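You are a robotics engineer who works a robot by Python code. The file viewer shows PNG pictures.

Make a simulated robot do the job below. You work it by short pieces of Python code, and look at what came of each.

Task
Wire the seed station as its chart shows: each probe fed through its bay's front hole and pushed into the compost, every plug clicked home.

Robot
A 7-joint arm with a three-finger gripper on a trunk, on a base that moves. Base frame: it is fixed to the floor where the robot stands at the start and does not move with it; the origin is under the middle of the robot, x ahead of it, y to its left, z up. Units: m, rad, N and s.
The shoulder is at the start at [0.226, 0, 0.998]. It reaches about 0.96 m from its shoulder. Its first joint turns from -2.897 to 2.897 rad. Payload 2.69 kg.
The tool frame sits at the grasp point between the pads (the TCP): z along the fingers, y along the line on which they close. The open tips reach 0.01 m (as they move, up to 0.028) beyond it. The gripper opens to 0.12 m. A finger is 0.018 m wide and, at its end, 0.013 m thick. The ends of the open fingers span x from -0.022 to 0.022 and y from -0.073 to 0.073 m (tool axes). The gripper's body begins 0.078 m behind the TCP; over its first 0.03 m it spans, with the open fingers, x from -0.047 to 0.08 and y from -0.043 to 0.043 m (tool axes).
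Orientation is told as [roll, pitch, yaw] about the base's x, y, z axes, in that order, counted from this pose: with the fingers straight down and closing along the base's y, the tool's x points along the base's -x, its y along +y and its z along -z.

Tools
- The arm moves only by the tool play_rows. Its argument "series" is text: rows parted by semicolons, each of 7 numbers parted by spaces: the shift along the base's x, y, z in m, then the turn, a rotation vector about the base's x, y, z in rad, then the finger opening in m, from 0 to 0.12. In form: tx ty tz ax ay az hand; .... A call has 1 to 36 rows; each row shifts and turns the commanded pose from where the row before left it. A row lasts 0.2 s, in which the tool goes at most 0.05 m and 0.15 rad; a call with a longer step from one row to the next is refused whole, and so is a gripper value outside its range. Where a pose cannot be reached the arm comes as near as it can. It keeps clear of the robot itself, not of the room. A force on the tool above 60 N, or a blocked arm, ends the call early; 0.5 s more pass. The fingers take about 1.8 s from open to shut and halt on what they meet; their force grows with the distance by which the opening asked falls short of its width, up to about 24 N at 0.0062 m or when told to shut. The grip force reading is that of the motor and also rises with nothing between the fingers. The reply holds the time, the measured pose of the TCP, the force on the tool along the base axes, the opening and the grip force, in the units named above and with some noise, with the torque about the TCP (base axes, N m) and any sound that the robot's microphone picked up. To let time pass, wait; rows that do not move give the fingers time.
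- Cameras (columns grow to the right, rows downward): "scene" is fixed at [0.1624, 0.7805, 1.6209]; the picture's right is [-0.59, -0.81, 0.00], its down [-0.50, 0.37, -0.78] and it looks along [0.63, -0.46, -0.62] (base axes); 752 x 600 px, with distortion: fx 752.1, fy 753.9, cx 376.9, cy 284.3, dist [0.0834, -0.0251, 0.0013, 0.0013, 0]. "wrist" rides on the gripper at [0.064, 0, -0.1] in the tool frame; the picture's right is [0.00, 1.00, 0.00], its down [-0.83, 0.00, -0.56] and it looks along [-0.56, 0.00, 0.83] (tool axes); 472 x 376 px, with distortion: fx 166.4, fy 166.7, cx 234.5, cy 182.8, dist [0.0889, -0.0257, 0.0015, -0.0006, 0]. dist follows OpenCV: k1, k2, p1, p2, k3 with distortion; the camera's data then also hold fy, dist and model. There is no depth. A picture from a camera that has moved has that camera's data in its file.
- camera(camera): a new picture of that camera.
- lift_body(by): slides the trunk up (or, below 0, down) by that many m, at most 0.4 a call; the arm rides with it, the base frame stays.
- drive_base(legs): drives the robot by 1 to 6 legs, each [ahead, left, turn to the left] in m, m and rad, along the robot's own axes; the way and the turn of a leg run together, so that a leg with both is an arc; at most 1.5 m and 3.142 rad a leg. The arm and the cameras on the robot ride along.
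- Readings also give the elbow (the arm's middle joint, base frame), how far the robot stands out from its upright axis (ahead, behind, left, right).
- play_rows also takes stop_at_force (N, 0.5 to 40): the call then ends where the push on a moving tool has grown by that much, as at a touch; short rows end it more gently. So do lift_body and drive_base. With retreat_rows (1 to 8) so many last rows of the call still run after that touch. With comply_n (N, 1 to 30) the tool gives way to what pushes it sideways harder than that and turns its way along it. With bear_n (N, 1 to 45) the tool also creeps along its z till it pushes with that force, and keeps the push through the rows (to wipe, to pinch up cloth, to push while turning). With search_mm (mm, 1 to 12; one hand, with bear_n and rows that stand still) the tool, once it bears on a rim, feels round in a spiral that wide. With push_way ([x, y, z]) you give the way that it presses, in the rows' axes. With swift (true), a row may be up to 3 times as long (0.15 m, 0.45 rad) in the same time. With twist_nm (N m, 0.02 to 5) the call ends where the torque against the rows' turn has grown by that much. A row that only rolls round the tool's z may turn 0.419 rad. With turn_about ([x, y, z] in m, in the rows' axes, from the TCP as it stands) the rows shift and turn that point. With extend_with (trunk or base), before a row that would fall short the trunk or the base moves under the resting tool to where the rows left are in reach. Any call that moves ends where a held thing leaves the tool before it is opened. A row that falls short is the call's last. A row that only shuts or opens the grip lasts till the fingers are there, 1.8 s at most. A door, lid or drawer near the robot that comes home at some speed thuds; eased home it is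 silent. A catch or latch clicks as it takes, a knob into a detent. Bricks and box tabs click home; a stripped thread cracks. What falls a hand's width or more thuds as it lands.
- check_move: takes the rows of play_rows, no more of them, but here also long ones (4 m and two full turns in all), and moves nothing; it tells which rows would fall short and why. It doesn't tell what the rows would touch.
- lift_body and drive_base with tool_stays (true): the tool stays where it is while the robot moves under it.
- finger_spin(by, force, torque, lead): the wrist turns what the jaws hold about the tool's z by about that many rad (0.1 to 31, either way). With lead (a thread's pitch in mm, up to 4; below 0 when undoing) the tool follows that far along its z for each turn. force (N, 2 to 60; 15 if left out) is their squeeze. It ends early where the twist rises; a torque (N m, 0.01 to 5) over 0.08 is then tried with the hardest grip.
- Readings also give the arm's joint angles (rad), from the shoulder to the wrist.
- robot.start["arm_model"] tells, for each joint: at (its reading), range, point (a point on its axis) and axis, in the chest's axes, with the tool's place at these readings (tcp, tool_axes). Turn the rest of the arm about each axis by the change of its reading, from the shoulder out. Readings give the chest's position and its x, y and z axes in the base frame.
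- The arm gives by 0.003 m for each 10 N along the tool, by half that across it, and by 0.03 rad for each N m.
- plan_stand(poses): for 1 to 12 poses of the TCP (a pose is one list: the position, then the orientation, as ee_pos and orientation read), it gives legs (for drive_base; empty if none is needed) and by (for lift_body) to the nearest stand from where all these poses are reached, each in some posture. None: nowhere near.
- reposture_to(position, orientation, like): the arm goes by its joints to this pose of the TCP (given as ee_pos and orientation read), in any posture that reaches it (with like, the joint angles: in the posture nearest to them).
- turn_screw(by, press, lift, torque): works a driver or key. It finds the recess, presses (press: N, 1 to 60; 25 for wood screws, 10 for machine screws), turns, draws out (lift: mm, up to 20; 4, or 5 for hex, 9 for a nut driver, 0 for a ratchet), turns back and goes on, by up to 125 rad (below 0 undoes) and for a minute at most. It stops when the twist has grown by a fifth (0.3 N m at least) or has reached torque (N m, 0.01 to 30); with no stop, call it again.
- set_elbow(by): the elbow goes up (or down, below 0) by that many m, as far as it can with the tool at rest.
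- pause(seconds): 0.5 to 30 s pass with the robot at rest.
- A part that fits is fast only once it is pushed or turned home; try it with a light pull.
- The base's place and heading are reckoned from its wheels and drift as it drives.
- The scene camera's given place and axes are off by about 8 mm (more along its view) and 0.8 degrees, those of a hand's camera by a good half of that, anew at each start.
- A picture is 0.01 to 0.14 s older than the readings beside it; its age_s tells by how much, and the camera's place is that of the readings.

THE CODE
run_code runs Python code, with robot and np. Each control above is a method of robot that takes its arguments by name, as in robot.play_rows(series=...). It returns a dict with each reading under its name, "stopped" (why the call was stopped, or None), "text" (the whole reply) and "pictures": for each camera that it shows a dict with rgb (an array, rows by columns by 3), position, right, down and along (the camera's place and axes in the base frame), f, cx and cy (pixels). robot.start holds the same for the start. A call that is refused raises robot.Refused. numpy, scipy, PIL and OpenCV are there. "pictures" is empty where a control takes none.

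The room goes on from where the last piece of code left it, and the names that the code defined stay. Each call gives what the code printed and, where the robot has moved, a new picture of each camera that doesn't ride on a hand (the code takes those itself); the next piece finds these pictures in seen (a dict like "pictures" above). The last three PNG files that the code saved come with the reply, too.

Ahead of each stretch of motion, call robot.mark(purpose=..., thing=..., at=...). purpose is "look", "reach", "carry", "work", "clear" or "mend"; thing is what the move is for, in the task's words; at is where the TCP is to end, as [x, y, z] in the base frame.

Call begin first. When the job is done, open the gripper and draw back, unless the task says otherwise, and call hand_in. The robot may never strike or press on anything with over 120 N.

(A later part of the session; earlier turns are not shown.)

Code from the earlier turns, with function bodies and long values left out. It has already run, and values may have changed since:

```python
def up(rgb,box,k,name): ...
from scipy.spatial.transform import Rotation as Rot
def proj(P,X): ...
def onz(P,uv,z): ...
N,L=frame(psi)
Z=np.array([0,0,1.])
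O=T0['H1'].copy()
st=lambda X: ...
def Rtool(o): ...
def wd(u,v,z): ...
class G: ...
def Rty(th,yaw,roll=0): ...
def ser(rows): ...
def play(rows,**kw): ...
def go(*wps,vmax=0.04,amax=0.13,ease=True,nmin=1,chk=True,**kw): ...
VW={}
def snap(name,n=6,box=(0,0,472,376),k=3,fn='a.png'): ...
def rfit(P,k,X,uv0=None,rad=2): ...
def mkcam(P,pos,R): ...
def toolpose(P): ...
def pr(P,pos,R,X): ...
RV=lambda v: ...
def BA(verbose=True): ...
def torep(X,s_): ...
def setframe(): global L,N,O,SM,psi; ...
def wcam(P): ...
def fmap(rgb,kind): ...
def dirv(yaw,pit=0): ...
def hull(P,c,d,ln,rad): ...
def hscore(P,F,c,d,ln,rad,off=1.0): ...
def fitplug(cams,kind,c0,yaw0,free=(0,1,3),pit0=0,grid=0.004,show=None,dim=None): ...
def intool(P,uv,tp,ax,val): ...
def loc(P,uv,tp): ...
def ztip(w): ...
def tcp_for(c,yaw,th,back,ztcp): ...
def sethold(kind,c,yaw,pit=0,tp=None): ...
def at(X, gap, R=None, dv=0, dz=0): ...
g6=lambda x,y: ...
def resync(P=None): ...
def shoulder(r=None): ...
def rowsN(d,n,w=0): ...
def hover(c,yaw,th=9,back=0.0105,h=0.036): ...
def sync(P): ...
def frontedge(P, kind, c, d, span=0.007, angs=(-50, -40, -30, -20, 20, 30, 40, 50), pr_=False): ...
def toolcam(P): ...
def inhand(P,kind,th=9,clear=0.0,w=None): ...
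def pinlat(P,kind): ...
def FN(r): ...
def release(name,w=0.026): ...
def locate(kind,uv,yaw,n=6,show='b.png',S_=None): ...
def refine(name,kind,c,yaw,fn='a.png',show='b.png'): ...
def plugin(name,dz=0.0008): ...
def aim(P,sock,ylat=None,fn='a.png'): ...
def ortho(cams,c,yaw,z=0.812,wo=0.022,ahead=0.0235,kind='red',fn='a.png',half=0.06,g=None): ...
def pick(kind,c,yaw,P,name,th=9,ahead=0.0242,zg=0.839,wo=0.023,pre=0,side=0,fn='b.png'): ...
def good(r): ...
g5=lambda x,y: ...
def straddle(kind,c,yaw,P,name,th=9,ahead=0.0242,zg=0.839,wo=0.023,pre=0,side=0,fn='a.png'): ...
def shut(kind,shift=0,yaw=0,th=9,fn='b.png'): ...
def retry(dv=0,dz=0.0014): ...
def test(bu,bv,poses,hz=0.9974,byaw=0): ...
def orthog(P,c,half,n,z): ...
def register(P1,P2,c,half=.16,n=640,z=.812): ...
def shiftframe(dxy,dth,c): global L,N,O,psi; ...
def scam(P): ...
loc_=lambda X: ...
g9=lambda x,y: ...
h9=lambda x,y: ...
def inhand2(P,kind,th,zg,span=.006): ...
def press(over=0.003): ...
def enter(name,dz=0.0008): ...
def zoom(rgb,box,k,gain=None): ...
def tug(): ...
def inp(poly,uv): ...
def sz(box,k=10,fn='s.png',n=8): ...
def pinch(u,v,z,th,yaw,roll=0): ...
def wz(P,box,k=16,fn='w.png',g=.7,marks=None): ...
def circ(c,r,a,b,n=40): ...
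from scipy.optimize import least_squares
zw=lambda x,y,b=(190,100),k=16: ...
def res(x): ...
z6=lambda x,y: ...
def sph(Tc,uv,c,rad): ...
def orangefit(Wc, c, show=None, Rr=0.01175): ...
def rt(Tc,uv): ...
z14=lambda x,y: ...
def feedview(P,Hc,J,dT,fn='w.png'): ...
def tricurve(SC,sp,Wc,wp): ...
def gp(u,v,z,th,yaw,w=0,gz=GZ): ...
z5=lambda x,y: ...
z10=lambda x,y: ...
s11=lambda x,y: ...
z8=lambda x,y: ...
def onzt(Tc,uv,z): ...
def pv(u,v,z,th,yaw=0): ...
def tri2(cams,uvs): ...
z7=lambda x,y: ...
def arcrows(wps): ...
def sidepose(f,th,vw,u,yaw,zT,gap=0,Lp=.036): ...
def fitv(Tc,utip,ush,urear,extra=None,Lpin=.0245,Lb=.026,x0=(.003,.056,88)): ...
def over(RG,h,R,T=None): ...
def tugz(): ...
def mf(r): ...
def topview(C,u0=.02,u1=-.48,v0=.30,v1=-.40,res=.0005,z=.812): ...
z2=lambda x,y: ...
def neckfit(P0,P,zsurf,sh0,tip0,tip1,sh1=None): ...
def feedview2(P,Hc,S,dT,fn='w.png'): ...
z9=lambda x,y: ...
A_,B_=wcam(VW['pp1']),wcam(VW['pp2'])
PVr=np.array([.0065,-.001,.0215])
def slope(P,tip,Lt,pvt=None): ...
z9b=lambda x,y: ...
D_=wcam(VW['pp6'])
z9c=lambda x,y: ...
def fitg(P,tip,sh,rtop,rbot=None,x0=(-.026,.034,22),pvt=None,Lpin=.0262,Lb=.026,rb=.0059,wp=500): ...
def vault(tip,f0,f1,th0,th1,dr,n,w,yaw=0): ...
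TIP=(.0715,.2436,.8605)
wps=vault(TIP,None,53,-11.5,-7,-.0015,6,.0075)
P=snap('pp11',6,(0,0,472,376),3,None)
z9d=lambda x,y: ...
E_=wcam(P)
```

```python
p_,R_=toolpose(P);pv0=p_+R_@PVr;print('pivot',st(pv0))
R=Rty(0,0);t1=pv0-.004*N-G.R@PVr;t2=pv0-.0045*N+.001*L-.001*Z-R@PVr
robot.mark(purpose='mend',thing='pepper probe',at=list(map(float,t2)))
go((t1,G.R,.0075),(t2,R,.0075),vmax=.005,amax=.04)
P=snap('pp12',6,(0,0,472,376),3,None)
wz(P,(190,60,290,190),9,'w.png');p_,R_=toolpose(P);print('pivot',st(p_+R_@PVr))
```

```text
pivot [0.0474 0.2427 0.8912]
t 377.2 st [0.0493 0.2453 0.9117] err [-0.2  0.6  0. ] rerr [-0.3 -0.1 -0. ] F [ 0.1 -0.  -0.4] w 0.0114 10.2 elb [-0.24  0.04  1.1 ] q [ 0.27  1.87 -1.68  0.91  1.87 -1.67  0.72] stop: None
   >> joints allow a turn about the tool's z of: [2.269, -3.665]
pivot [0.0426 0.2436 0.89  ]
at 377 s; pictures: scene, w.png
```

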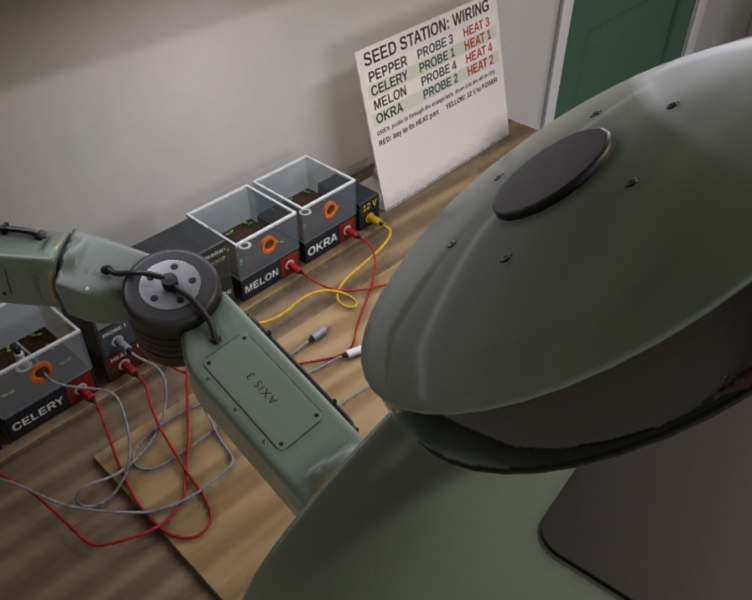

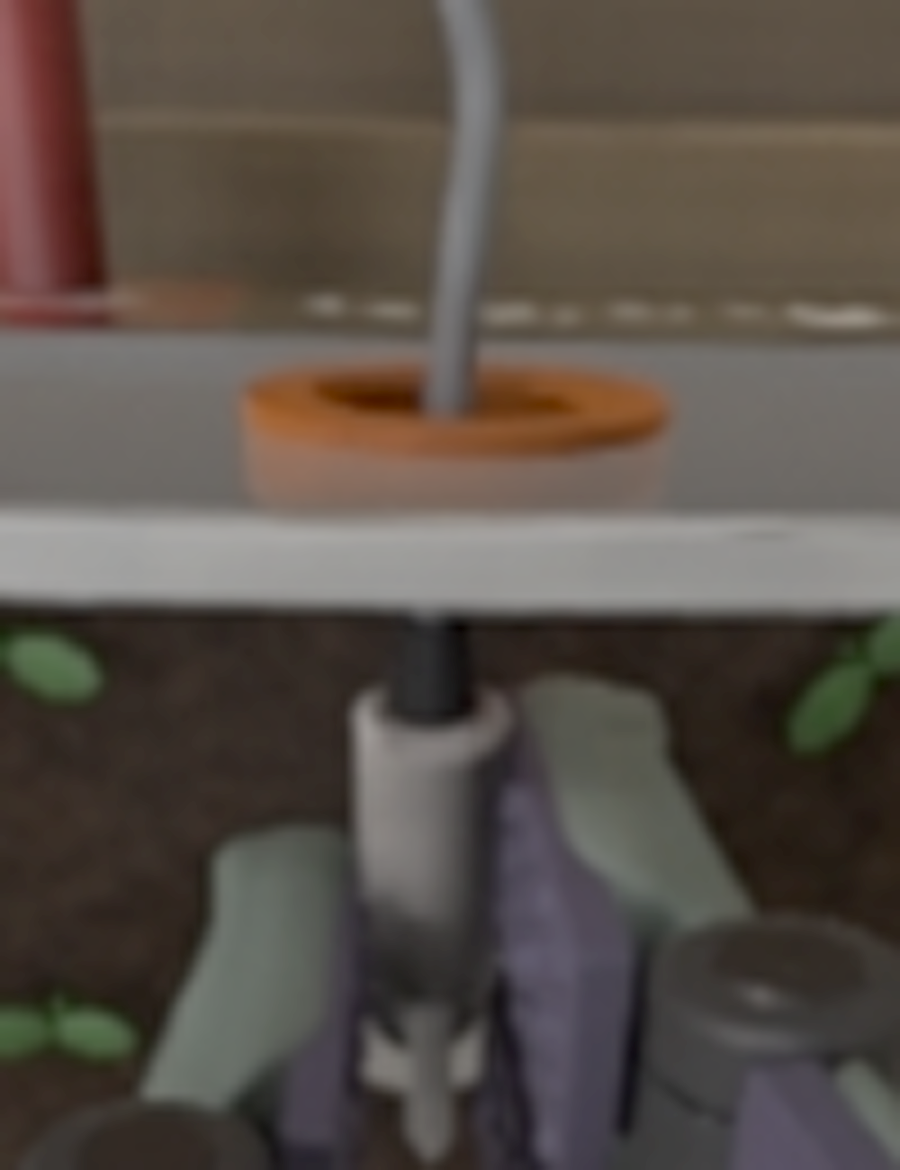

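```python
robot.mark(purpose='carry',thing='pepper probe',at=list(map(float,G.p+.022*N)))
rows=[list(.003*N)+[0,0,0,.0075]]*4+[list(.005*N)+[0,0,0,.0075]]*2+[[0,0,0,0,0,0,.0075]]*2
r=play(rows,stop_at_force=3.5)
P=snap('pp13',6,(0,0,472,376),3,None)
wz(P,(190,60,290,190),9,'w.png');p_,R_=toolpose(P);print('pivot',st(p_+R_@PVr))
```

```text
t 379.0 st [0.0706 0.2445 0.9113] err [-0.7 -0.4 -0.4] rerr [-0.2 -0.  -0. ] F [-0.8 -0.3 -0.8] w 0.0114 10.8 elb [-0.24  0.07  1.09] q [ 0.18  1.84 -1.7   0.71  1.84 -1.7   0.62] stop: None
   >> mean force: [0.43, -0.29, 0.55]
   >> joints allow a turn about the tool's z of: [2.443, -3.491]
pivot [0.0643 0.2433 0.8903]
at 379 s; pictures: scene, w.png
```

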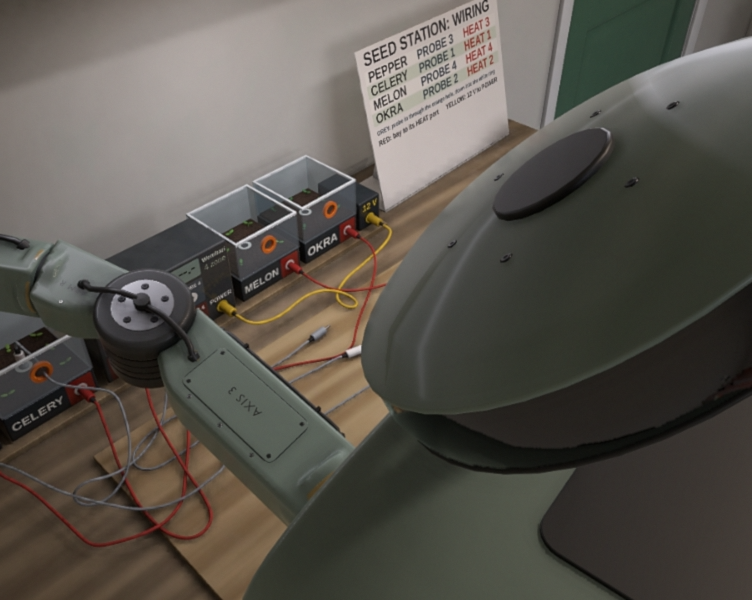

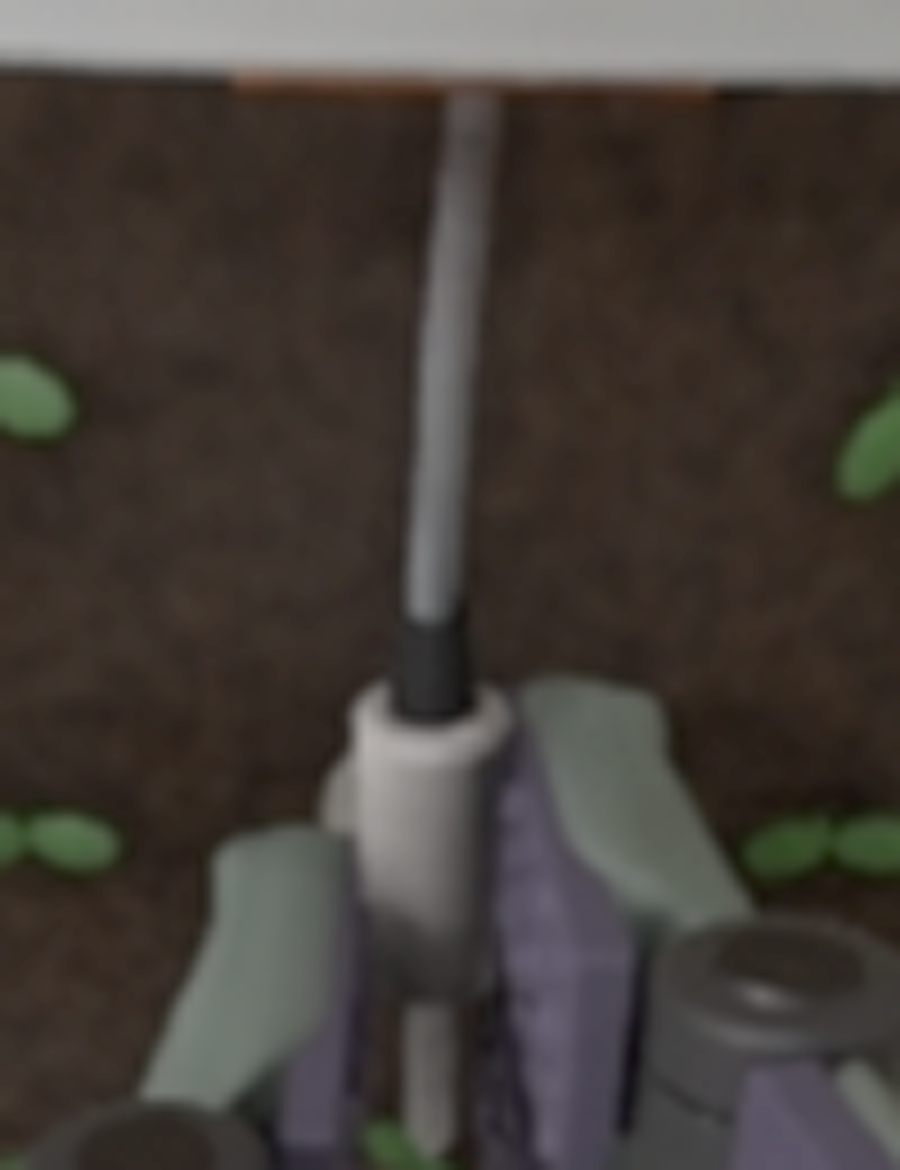

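```python
up(P['rgb'],(0,0,472,376),3,'a.png')
T,d=fitg(P,z9d(430,1158),z9d(428,1005),z9d(428,768),z9d(428,683),pvt=PVr,x0=(-.028,.028,10))
for k,pts in (('pp11',[(352,297),(415,580),(1115,310),(1040,540)]),('pp8',[(386,357),(430,600),(1100,372),(1045,590)])):
    print(k,[st(onz(wcam(VW[k]),(x/3-.5,y/3-.5),.9265)) for x,y in pts])
def side(f,th,vw,u=.066,yaw=-90,zT=.9175,gap=0,Lp=.037,w=.0075):
    s=np.sign(yaw);R=Rty(th,yaw);return wd(u,vw-s*(Lp*np.cos(np.radians(f))+gap),zT+Lp*np.sin(np.radians(f)))-R@PVr,R,w
def chk(*wps):
    rows=[];p,R=G.p.copy(),G.R.copy()
    for t,Rn,w in wps: rows.append(np.r_[t-p,Rot.from_matrix(Rn@R.T).as_rotvec(),w or 0]);p,R=t,Rn
    return robot.check_move(series=ser(np.array(rows)))['text'][:400]
print(chk(side(37,-24,.1845,gap=.006),side(75,18,.1845)))
```

```text
T [-28.7   0.6  31. ] gamma 14.2 L from pivot 36.5 off 0.6 res [-0.31  0.95 -0.21 -0.31  0.32] tip [0.0995 0.2448 0.8807]
pp11 [array([0.0091, 0.1863, 0.9265]), array([0.059 , 0.1833, 0.9265]), array([0.0096, 0.3043, 0.9265]), array([0.0489, 0.3053, 0.9265])]
pp8 [array([0.0086, 0.1852, 0.9265]), array([0.0533, 0.1834, 0.9265]), array([0.0095, 0.303 , 0.9265]), array([0.0499, 0.3052, 0.9265])]
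every row is in reach
at 379 s; pictures: scene, a.png
```

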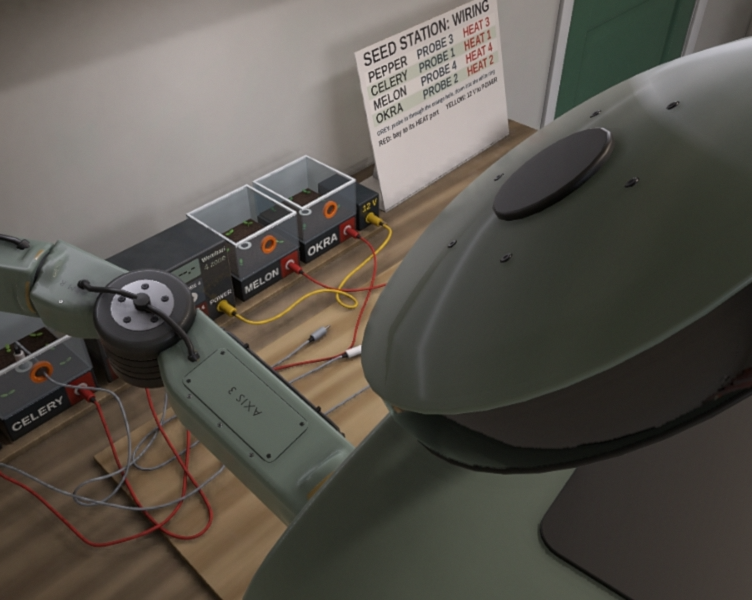

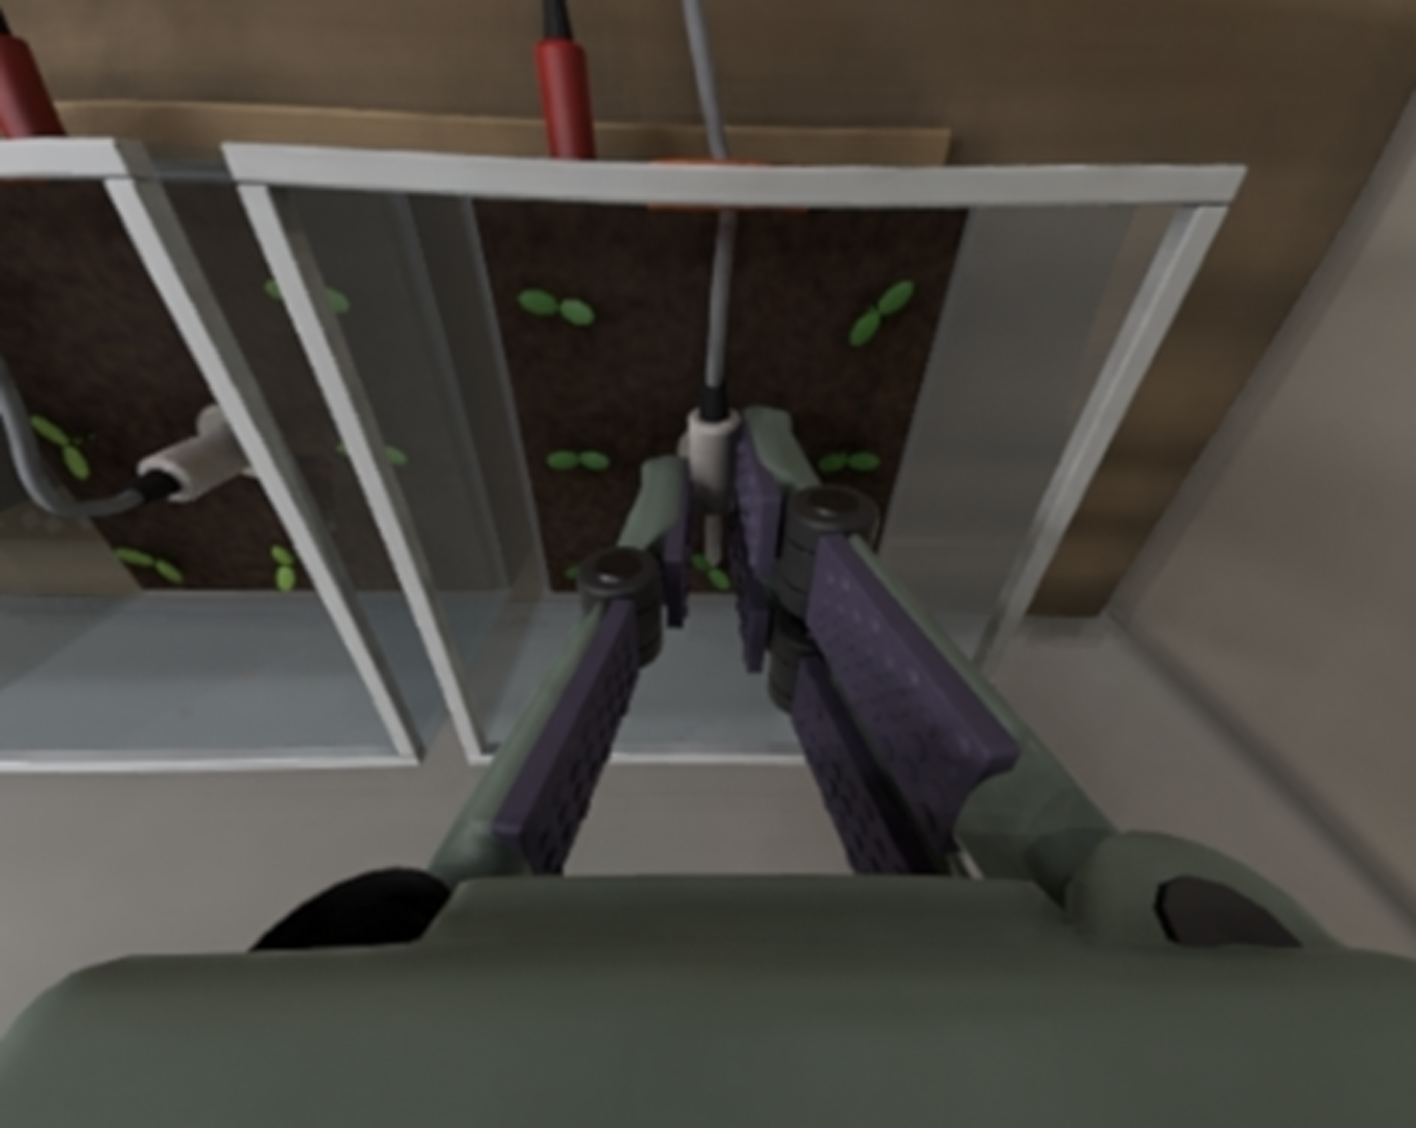

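```python
VWALL=.1838
wp=side(37.5,-24,VWALL,gap=.006,zT=.917)
robot.mark(purpose='carry',thing='pepper probe',at=list(map(float,wp[0])))
R1=Rty(-6,-45)
go((wd(.072,.238,.908)-R1@PVr,R1,.0075),wp,vmax=.02,amax=.12,stop_at_force=5)
P=snap('pp14',6,(0,0,472,376),3,'a.png')
wz(P,(190,100,290,230),9,'w.png');p_,R_=toolpose(P);print('pivot',st(p_+R_@PVr))
```

```text
t 382.8 st [0.0681 0.2044 0.9572] err [1.1 0.1 0.7] rerr [ 0.1  0.3 -0.1] F [ 0.3 -0.3  0.3] w 0.0114 10.1 elb [-0.26 -0.04  1.1 ] q [ 0.48  1.83 -1.52  0.89  2.12 -1.56  2.13] stop: None
   >> joints allow a turn about the tool's z of: [0.873, -5.061]
pivot [0.0675 0.2187 0.9405]
at 383 s; pictures: scene, a.png, w.png
```

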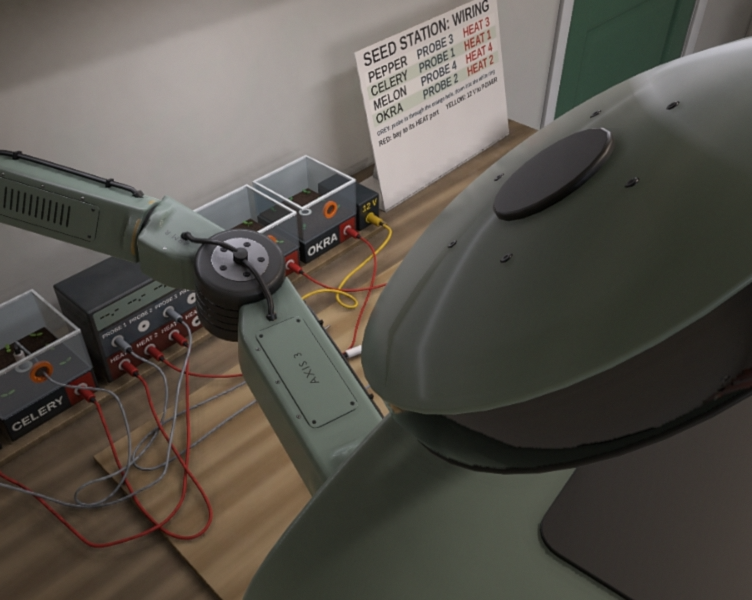

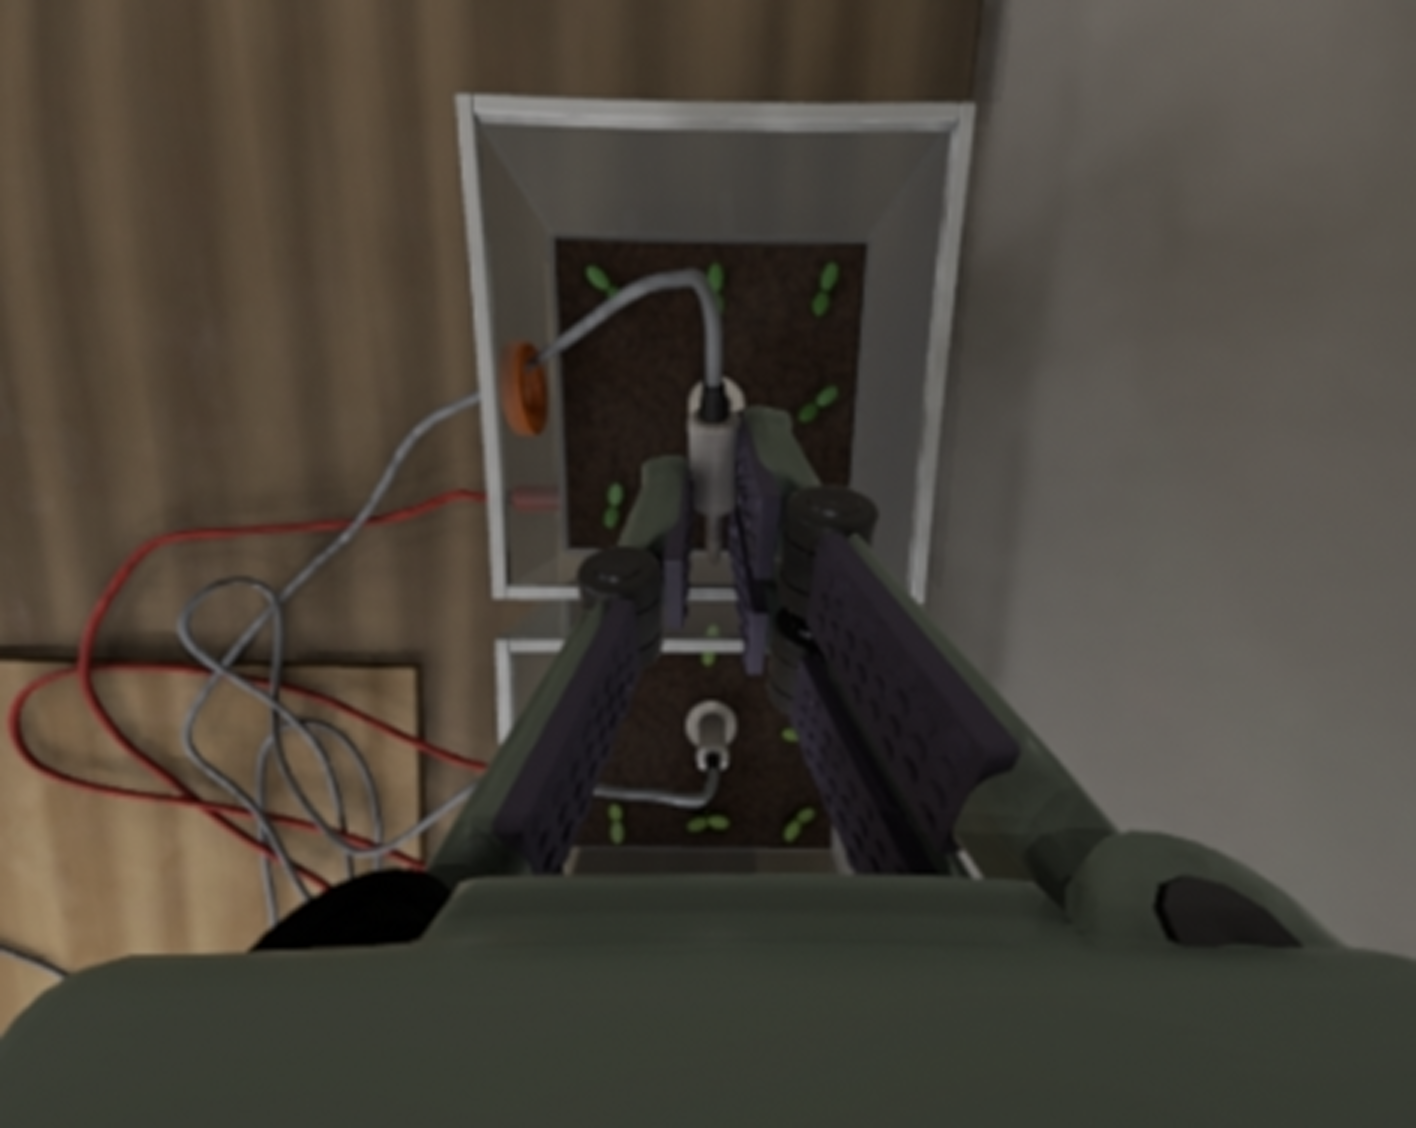

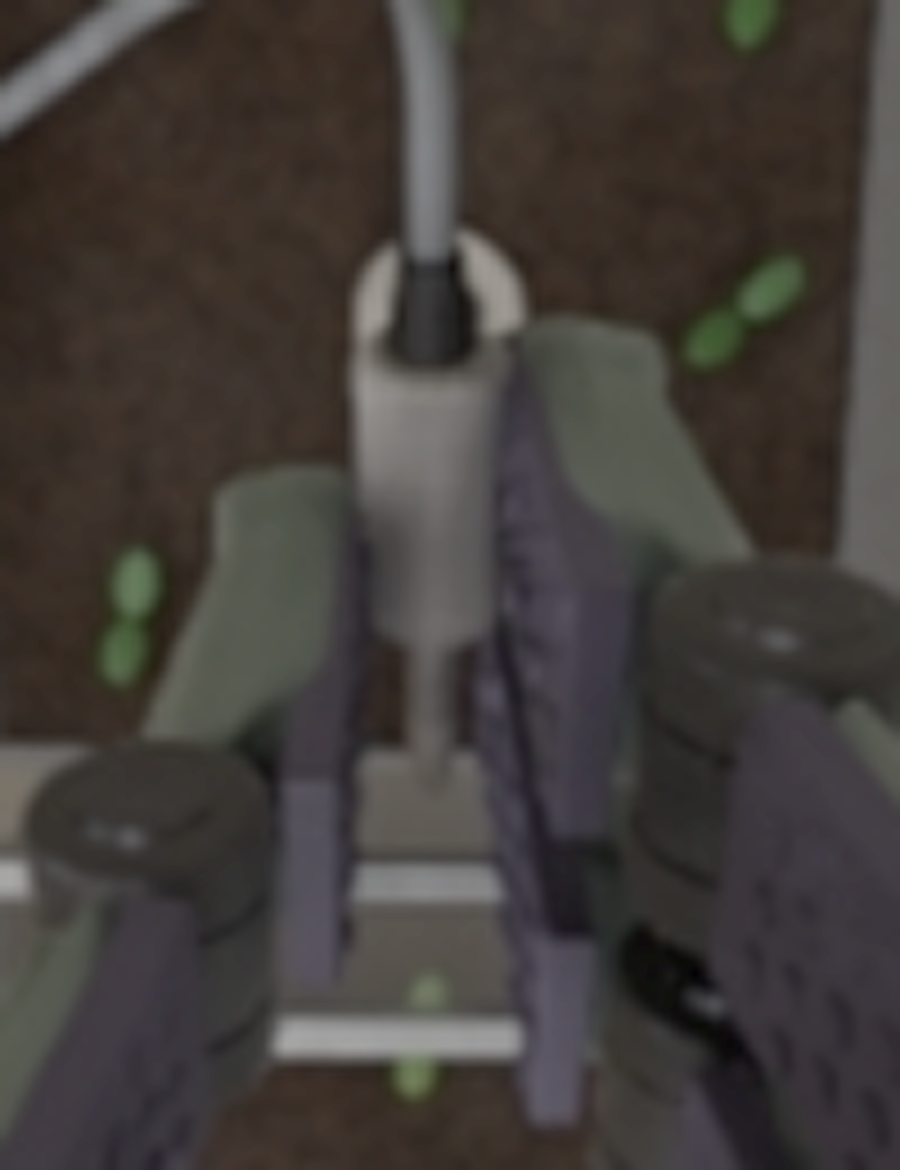

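```python
z9e=lambda x,y:zw(x,y,(190,100),9)
F_=wcam(P);print('rim inner',st(onz(F_,z9e(430,866),.9265)),'outer',st(onz(F_,z9e(430,903),.9265)),'ring',st(onz(F_,z9e(440,312),.8618)))
T,d=fitg(P,z9e(433,797),z9e(430,648),z9e(430,408),z9e(430,325),pvt=PVr,x0=(-.028,.028,10))
robot.mark(purpose='work',thing='pepper probe',at=list(map(float,side(75,18,VWALL)[0])))
r=play([list(-.002*L-.0002*Z)+[0,0,0,.0075]]*2+[list(-.001*L)+[0,0,0,.0075]]*6,stop_at_force=2)
p_=np.array(r['ee_pos']);R_=Rtool(r['orientation']);print('pivot',st(p_+R_@PVr),'tip',st(p_+R_@T))
```

```text
rim inner [0.0687 0.1852 0.9265] outer [0.0687 0.1814 0.9265] ring [0.0711 0.2459 0.8618]
T [-28.8   0.9  31.1] gamma 14.3 L from pivot 36.6 off 0.6 res [-0.18  0.71 -0.03 -0.39  0.31] tip [0.0692 0.1905 0.9173]
t 384.8 st [0.0671 0.1991 0.9555] err [0. 0. 0.] rerr [0. 0. 0.] F [-0.1  0.2  0.1] w 0.0114 10.9 elb [-0.26 -0.04  1.09] q [ 0.49  1.83 -1.52  0.9   2.11 -1.56  2.12] stop: stopped in row 7: the force on the tool changed by as much as was asked; the commanded pose now lies on the row's line, as far along as the tool got
   >> joints allow a turn about the tool's z of: [0.873, -5.061]
   >> stopped in row 7: the force on the tool changed by as much as was asked; the commanded pose now lies on the row's line, as far along as the tool got
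pivot [0.0661 0.2138 0.9386] tip [0.0678 0.1856 0.9153]
at 385 s; pictures: scene
```

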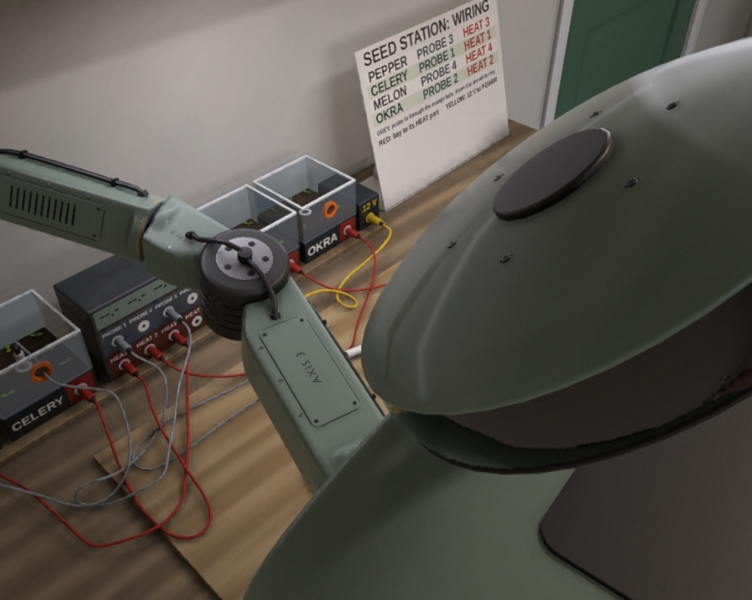

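```python
vw=.1856-.0015
wps=[side(38.5,-24,.1856,u=.0665,zT=.9178,Lp=.0366)]
for s in np.linspace(0,1,13)[1:]:
    wps.append(side(38.5+33.5*s**1.15,-24+42*s,vw+.0015*max(0,1-4*s),u=.0665,zT=.9178-.0015*s,Lp=.0366))
r=play(np.r_[arcrows(wps),[[0,0,0,0,0,0,.0075]]*2],stop_at_force=9)
P=snap('pp15',6,(0,0,472,376),3,'a.png')
wz(P,(190,80,290,210),9,'w.png');p_,R_=toolpose(P);print('pivot',st(p_+R_@PVr))
```

```text
t 387.9 st [0.0683 0.1975 0.9732] err [ 0.5  1.7 -0.4] rerr [0.3 0.3 0.1] F [-0.9  6.8 -1. ] w 0.0109 9.2 elb [-0.25  0.12  1.12] q [ 0.03  1.93 -1.85  0.5   1.71 -1.91  2.04] stop: None
   >> mean force: [-1.27, 5.81, -1.29]
   >> joints allow a turn about the tool's z of: [0.873, -5.061]
pivot [0.0667 0.1975 0.9511]
at 388 s; pictures: scene, a.png, w.png
```

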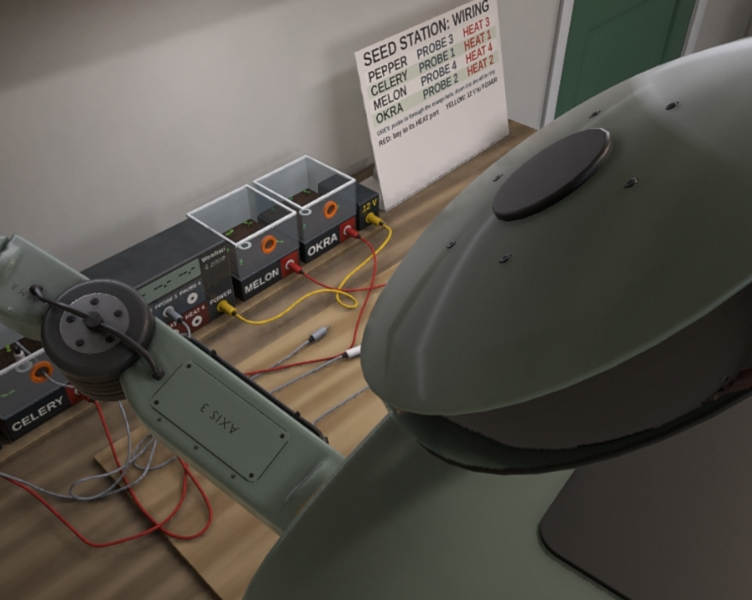

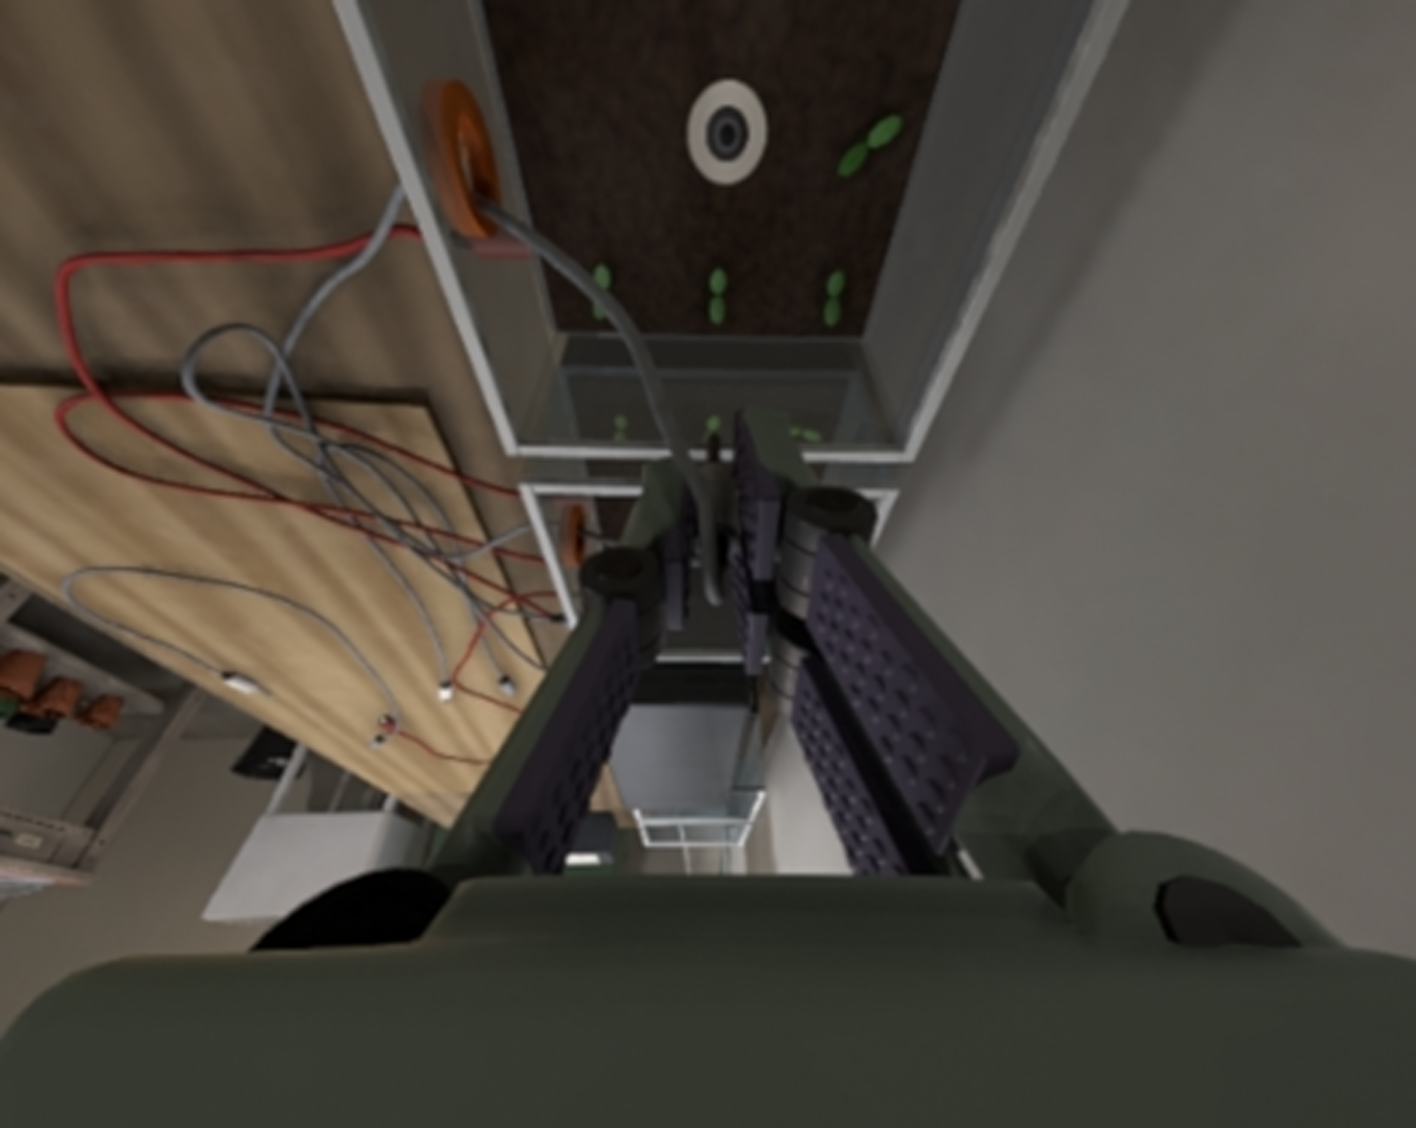

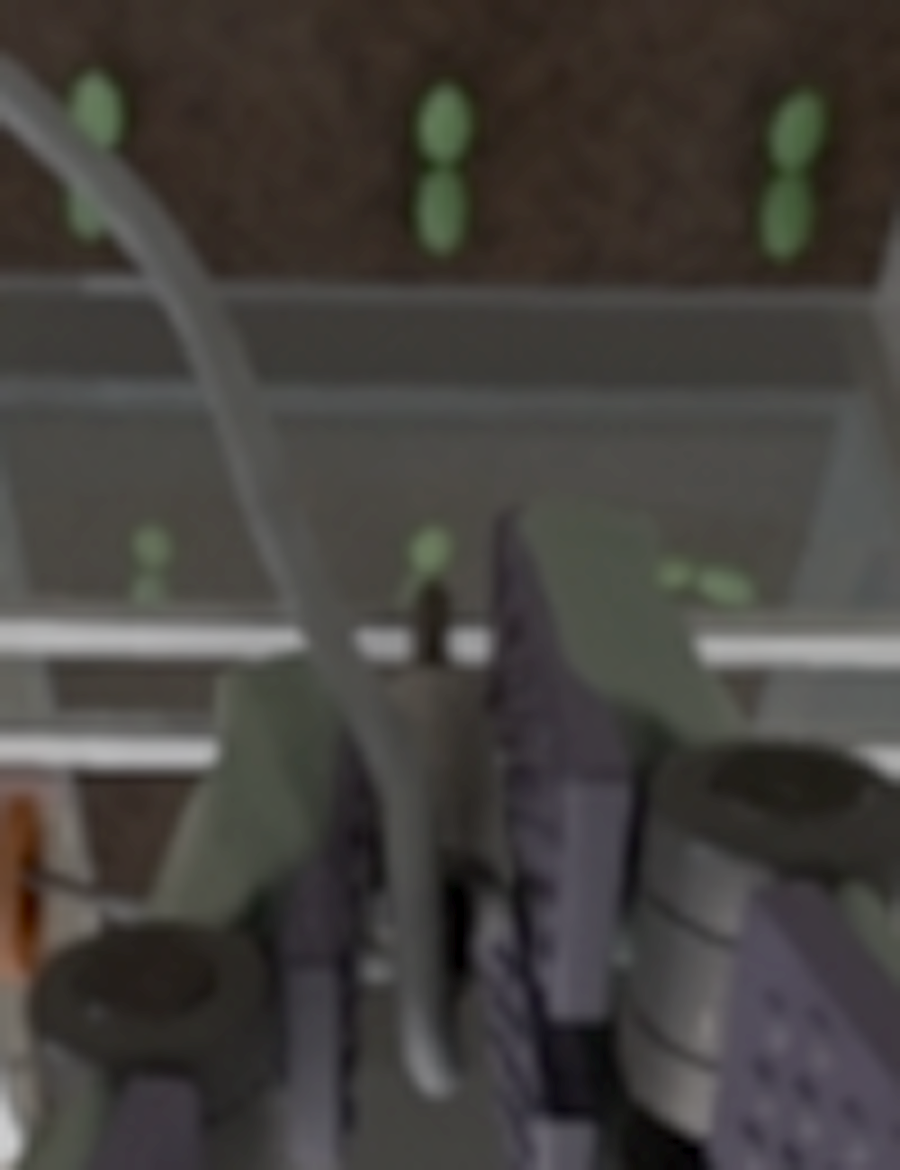

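```python
z9f=lambda x,y:zw(x,y,(190,80),9)
def fitu(P,tip,sh,rear,x0=(.005,.058,88),pvt=None,extra=None,Lpin=.0262,Lb=.026,rb=.0059,wp=500):
    Tc=toolcam(P);p_,R_=toolpose(P)
    def model(x):
        g=np.radians(x[2]);d=np.array([-np.cos(g),0,np.sin(g)]);n=np.array([np.sin(g),0,np.cos(g)]);T=np.array([x[0],0,x[1]])
        return T,d,n,np.array([T,T-d*Lpin+n*rb,T-d*(Lpin+Lb)+n*rb])
    def res(x):
        T,d,n,X=model(x);q=proj(Tc,X)[:,1];r=[q[i]-m[1] for i,m in enumerate([tip,sh,rear]) if m is not None]
        if pvt is not None: r.append(wp*((pvt-T)@n))
        if extra: r+=list(extra(p_+R_@T))
        return r
    o=least_squares(res,x0,x_scale=[.001,.001,1]);T,d,n,X=model(o.x)
    o_,d_=rt(Tc,tip);T[1]=(o_+d_*(T[2]-o_[2])/d_[2])[1]
    print('T',(T*1e3).round(1),'gamma',o.x[2].round(1),'L from pivot',round((T-PVr)@d*1e3,1),'off',round((PVr-T)@n*1e3,1),'res',np.round(o.fun,2),'tip',st(p_+R_@T));return T,d
a=(z9f(431,580),z9f(431,663),z9f(440,865))
fitu(P,*a);fitu(P,*a,pvt=PVr);T,d=fitu(P,*a,pvt=PVr,extra=lambda X:[700*((X-O)@L-.186)])
print('ring',st(onz(wcam(P),(727/3-.5,132/3-.5),.8618)),st(tri2([wcam(P),B_,D_,F_],[(727/3-.5,132/3-.5),z9(437,467),z9b(416,731),z9e(440,312)])))
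wz(P,(222,135,255,195),18,'w.png',g=.5)
```

```text
T [11.8 -0.1 37.1] gamma 95.6 L from pivot 16.0 off -3.8 res [0. 0. 0.] tip [0.0675 0.1979 0.9346]
T [ 9.5  0.1 43.7] gamma 97.3 L from pivot 22.4 off -0.2 res [-0.16  0.35 -0.16 -0.09] tip [0.0677 0.1936 0.929 ]
T [ 6.4  0.4 51.3] gamma 98.2 L from pivot 29.5 off 4.4 res [ 0.21  0.73 -0.85  2.2   1.63] tip [0.068  0.1883 0.9227]
ring [0.0707 0.2454 0.8618] [0.0709 0.2454 0.8605]
at 388 s; pictures: w.png
```

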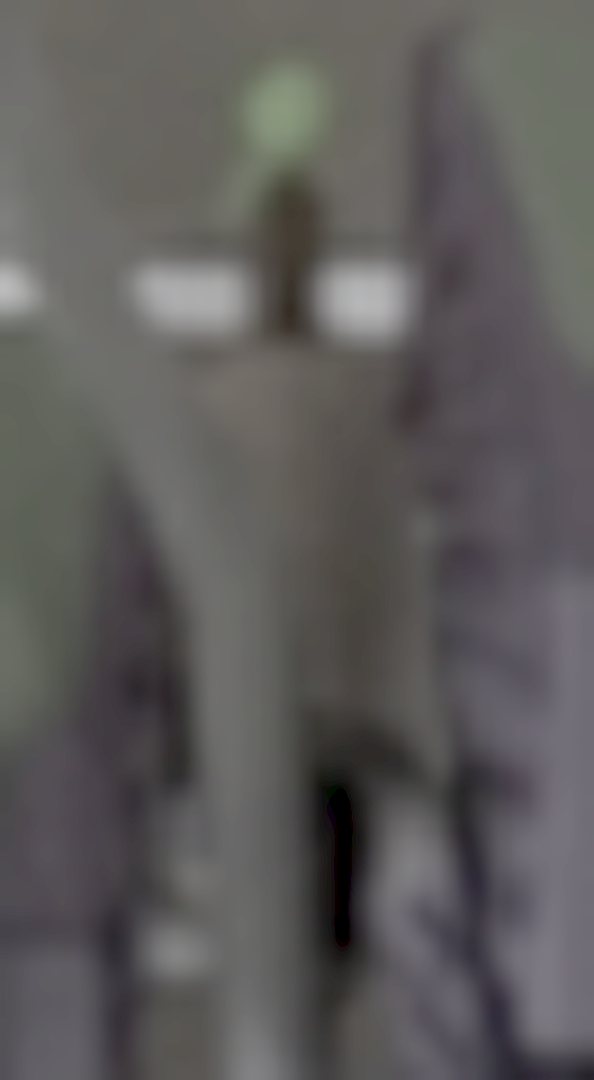

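```python
a=(zw(290,178,(222,135),18),zw(290,342,(222,135),18),zw(310,715,(222,135),18))
T,d=fitu(P,*a,extra=lambda X:[700*((X-O)@L-.186)]);fitu(P,*a,pvt=PVr)
G.T=T.copy();RG=np.array([.0705,.2450,.8618])
R=Rty(6,-65);wp=over(RG,.014,R)
robot.mark(purpose='carry',thing='pepper probe',at=list(map(float,wp[0])))
R1=Rty(14,-85)
go((wd(.069,.205,.914)-R1@G.T,R1,.006),(wp[0],R,.004),vmax=.018,amax=.1,stop_at_force=9)
P=snap('pp16',6,(0,0,472,376),3,'a.png')
wz(P,(215,125,265,195),16,'w.png',g=.55);p_,R_=toolpose(P);print('tip',st(p_+R_@G.T))
```

```text
T [ 5.   0.7 54.6] gamma 98.3 L from pivot 32.5 off 6.2 res [-0.13  0.31 -0.15  0.04] tip [0.0683 0.1861 0.92  ]
T [ 8.7  0.4 44.2] gamma 95.8 L from pivot 22.8 off 0.1 res [ 0.07 -0.15  0.07  0.04] tip [0.0679 0.1928 0.9288]
t 391.3 st [0.0665 0.2498 0.932 ] err [ 0.7 -1.6  1.4] rerr [ 0.2  0.  -0.2] F [-0.7  0.2 -0.6] w 0.0109 18.7 elb [-0.24  0.08  1.11] q [ 0.15  1.9  -1.75  0.74  1.82 -1.72  1.8 ] stop: None
   >> joints allow a turn about the tool's z of: [1.222, -4.712]
tip [0.067  0.2496 0.8777]
at 391 s; pictures: scene, a.png, w.png
```

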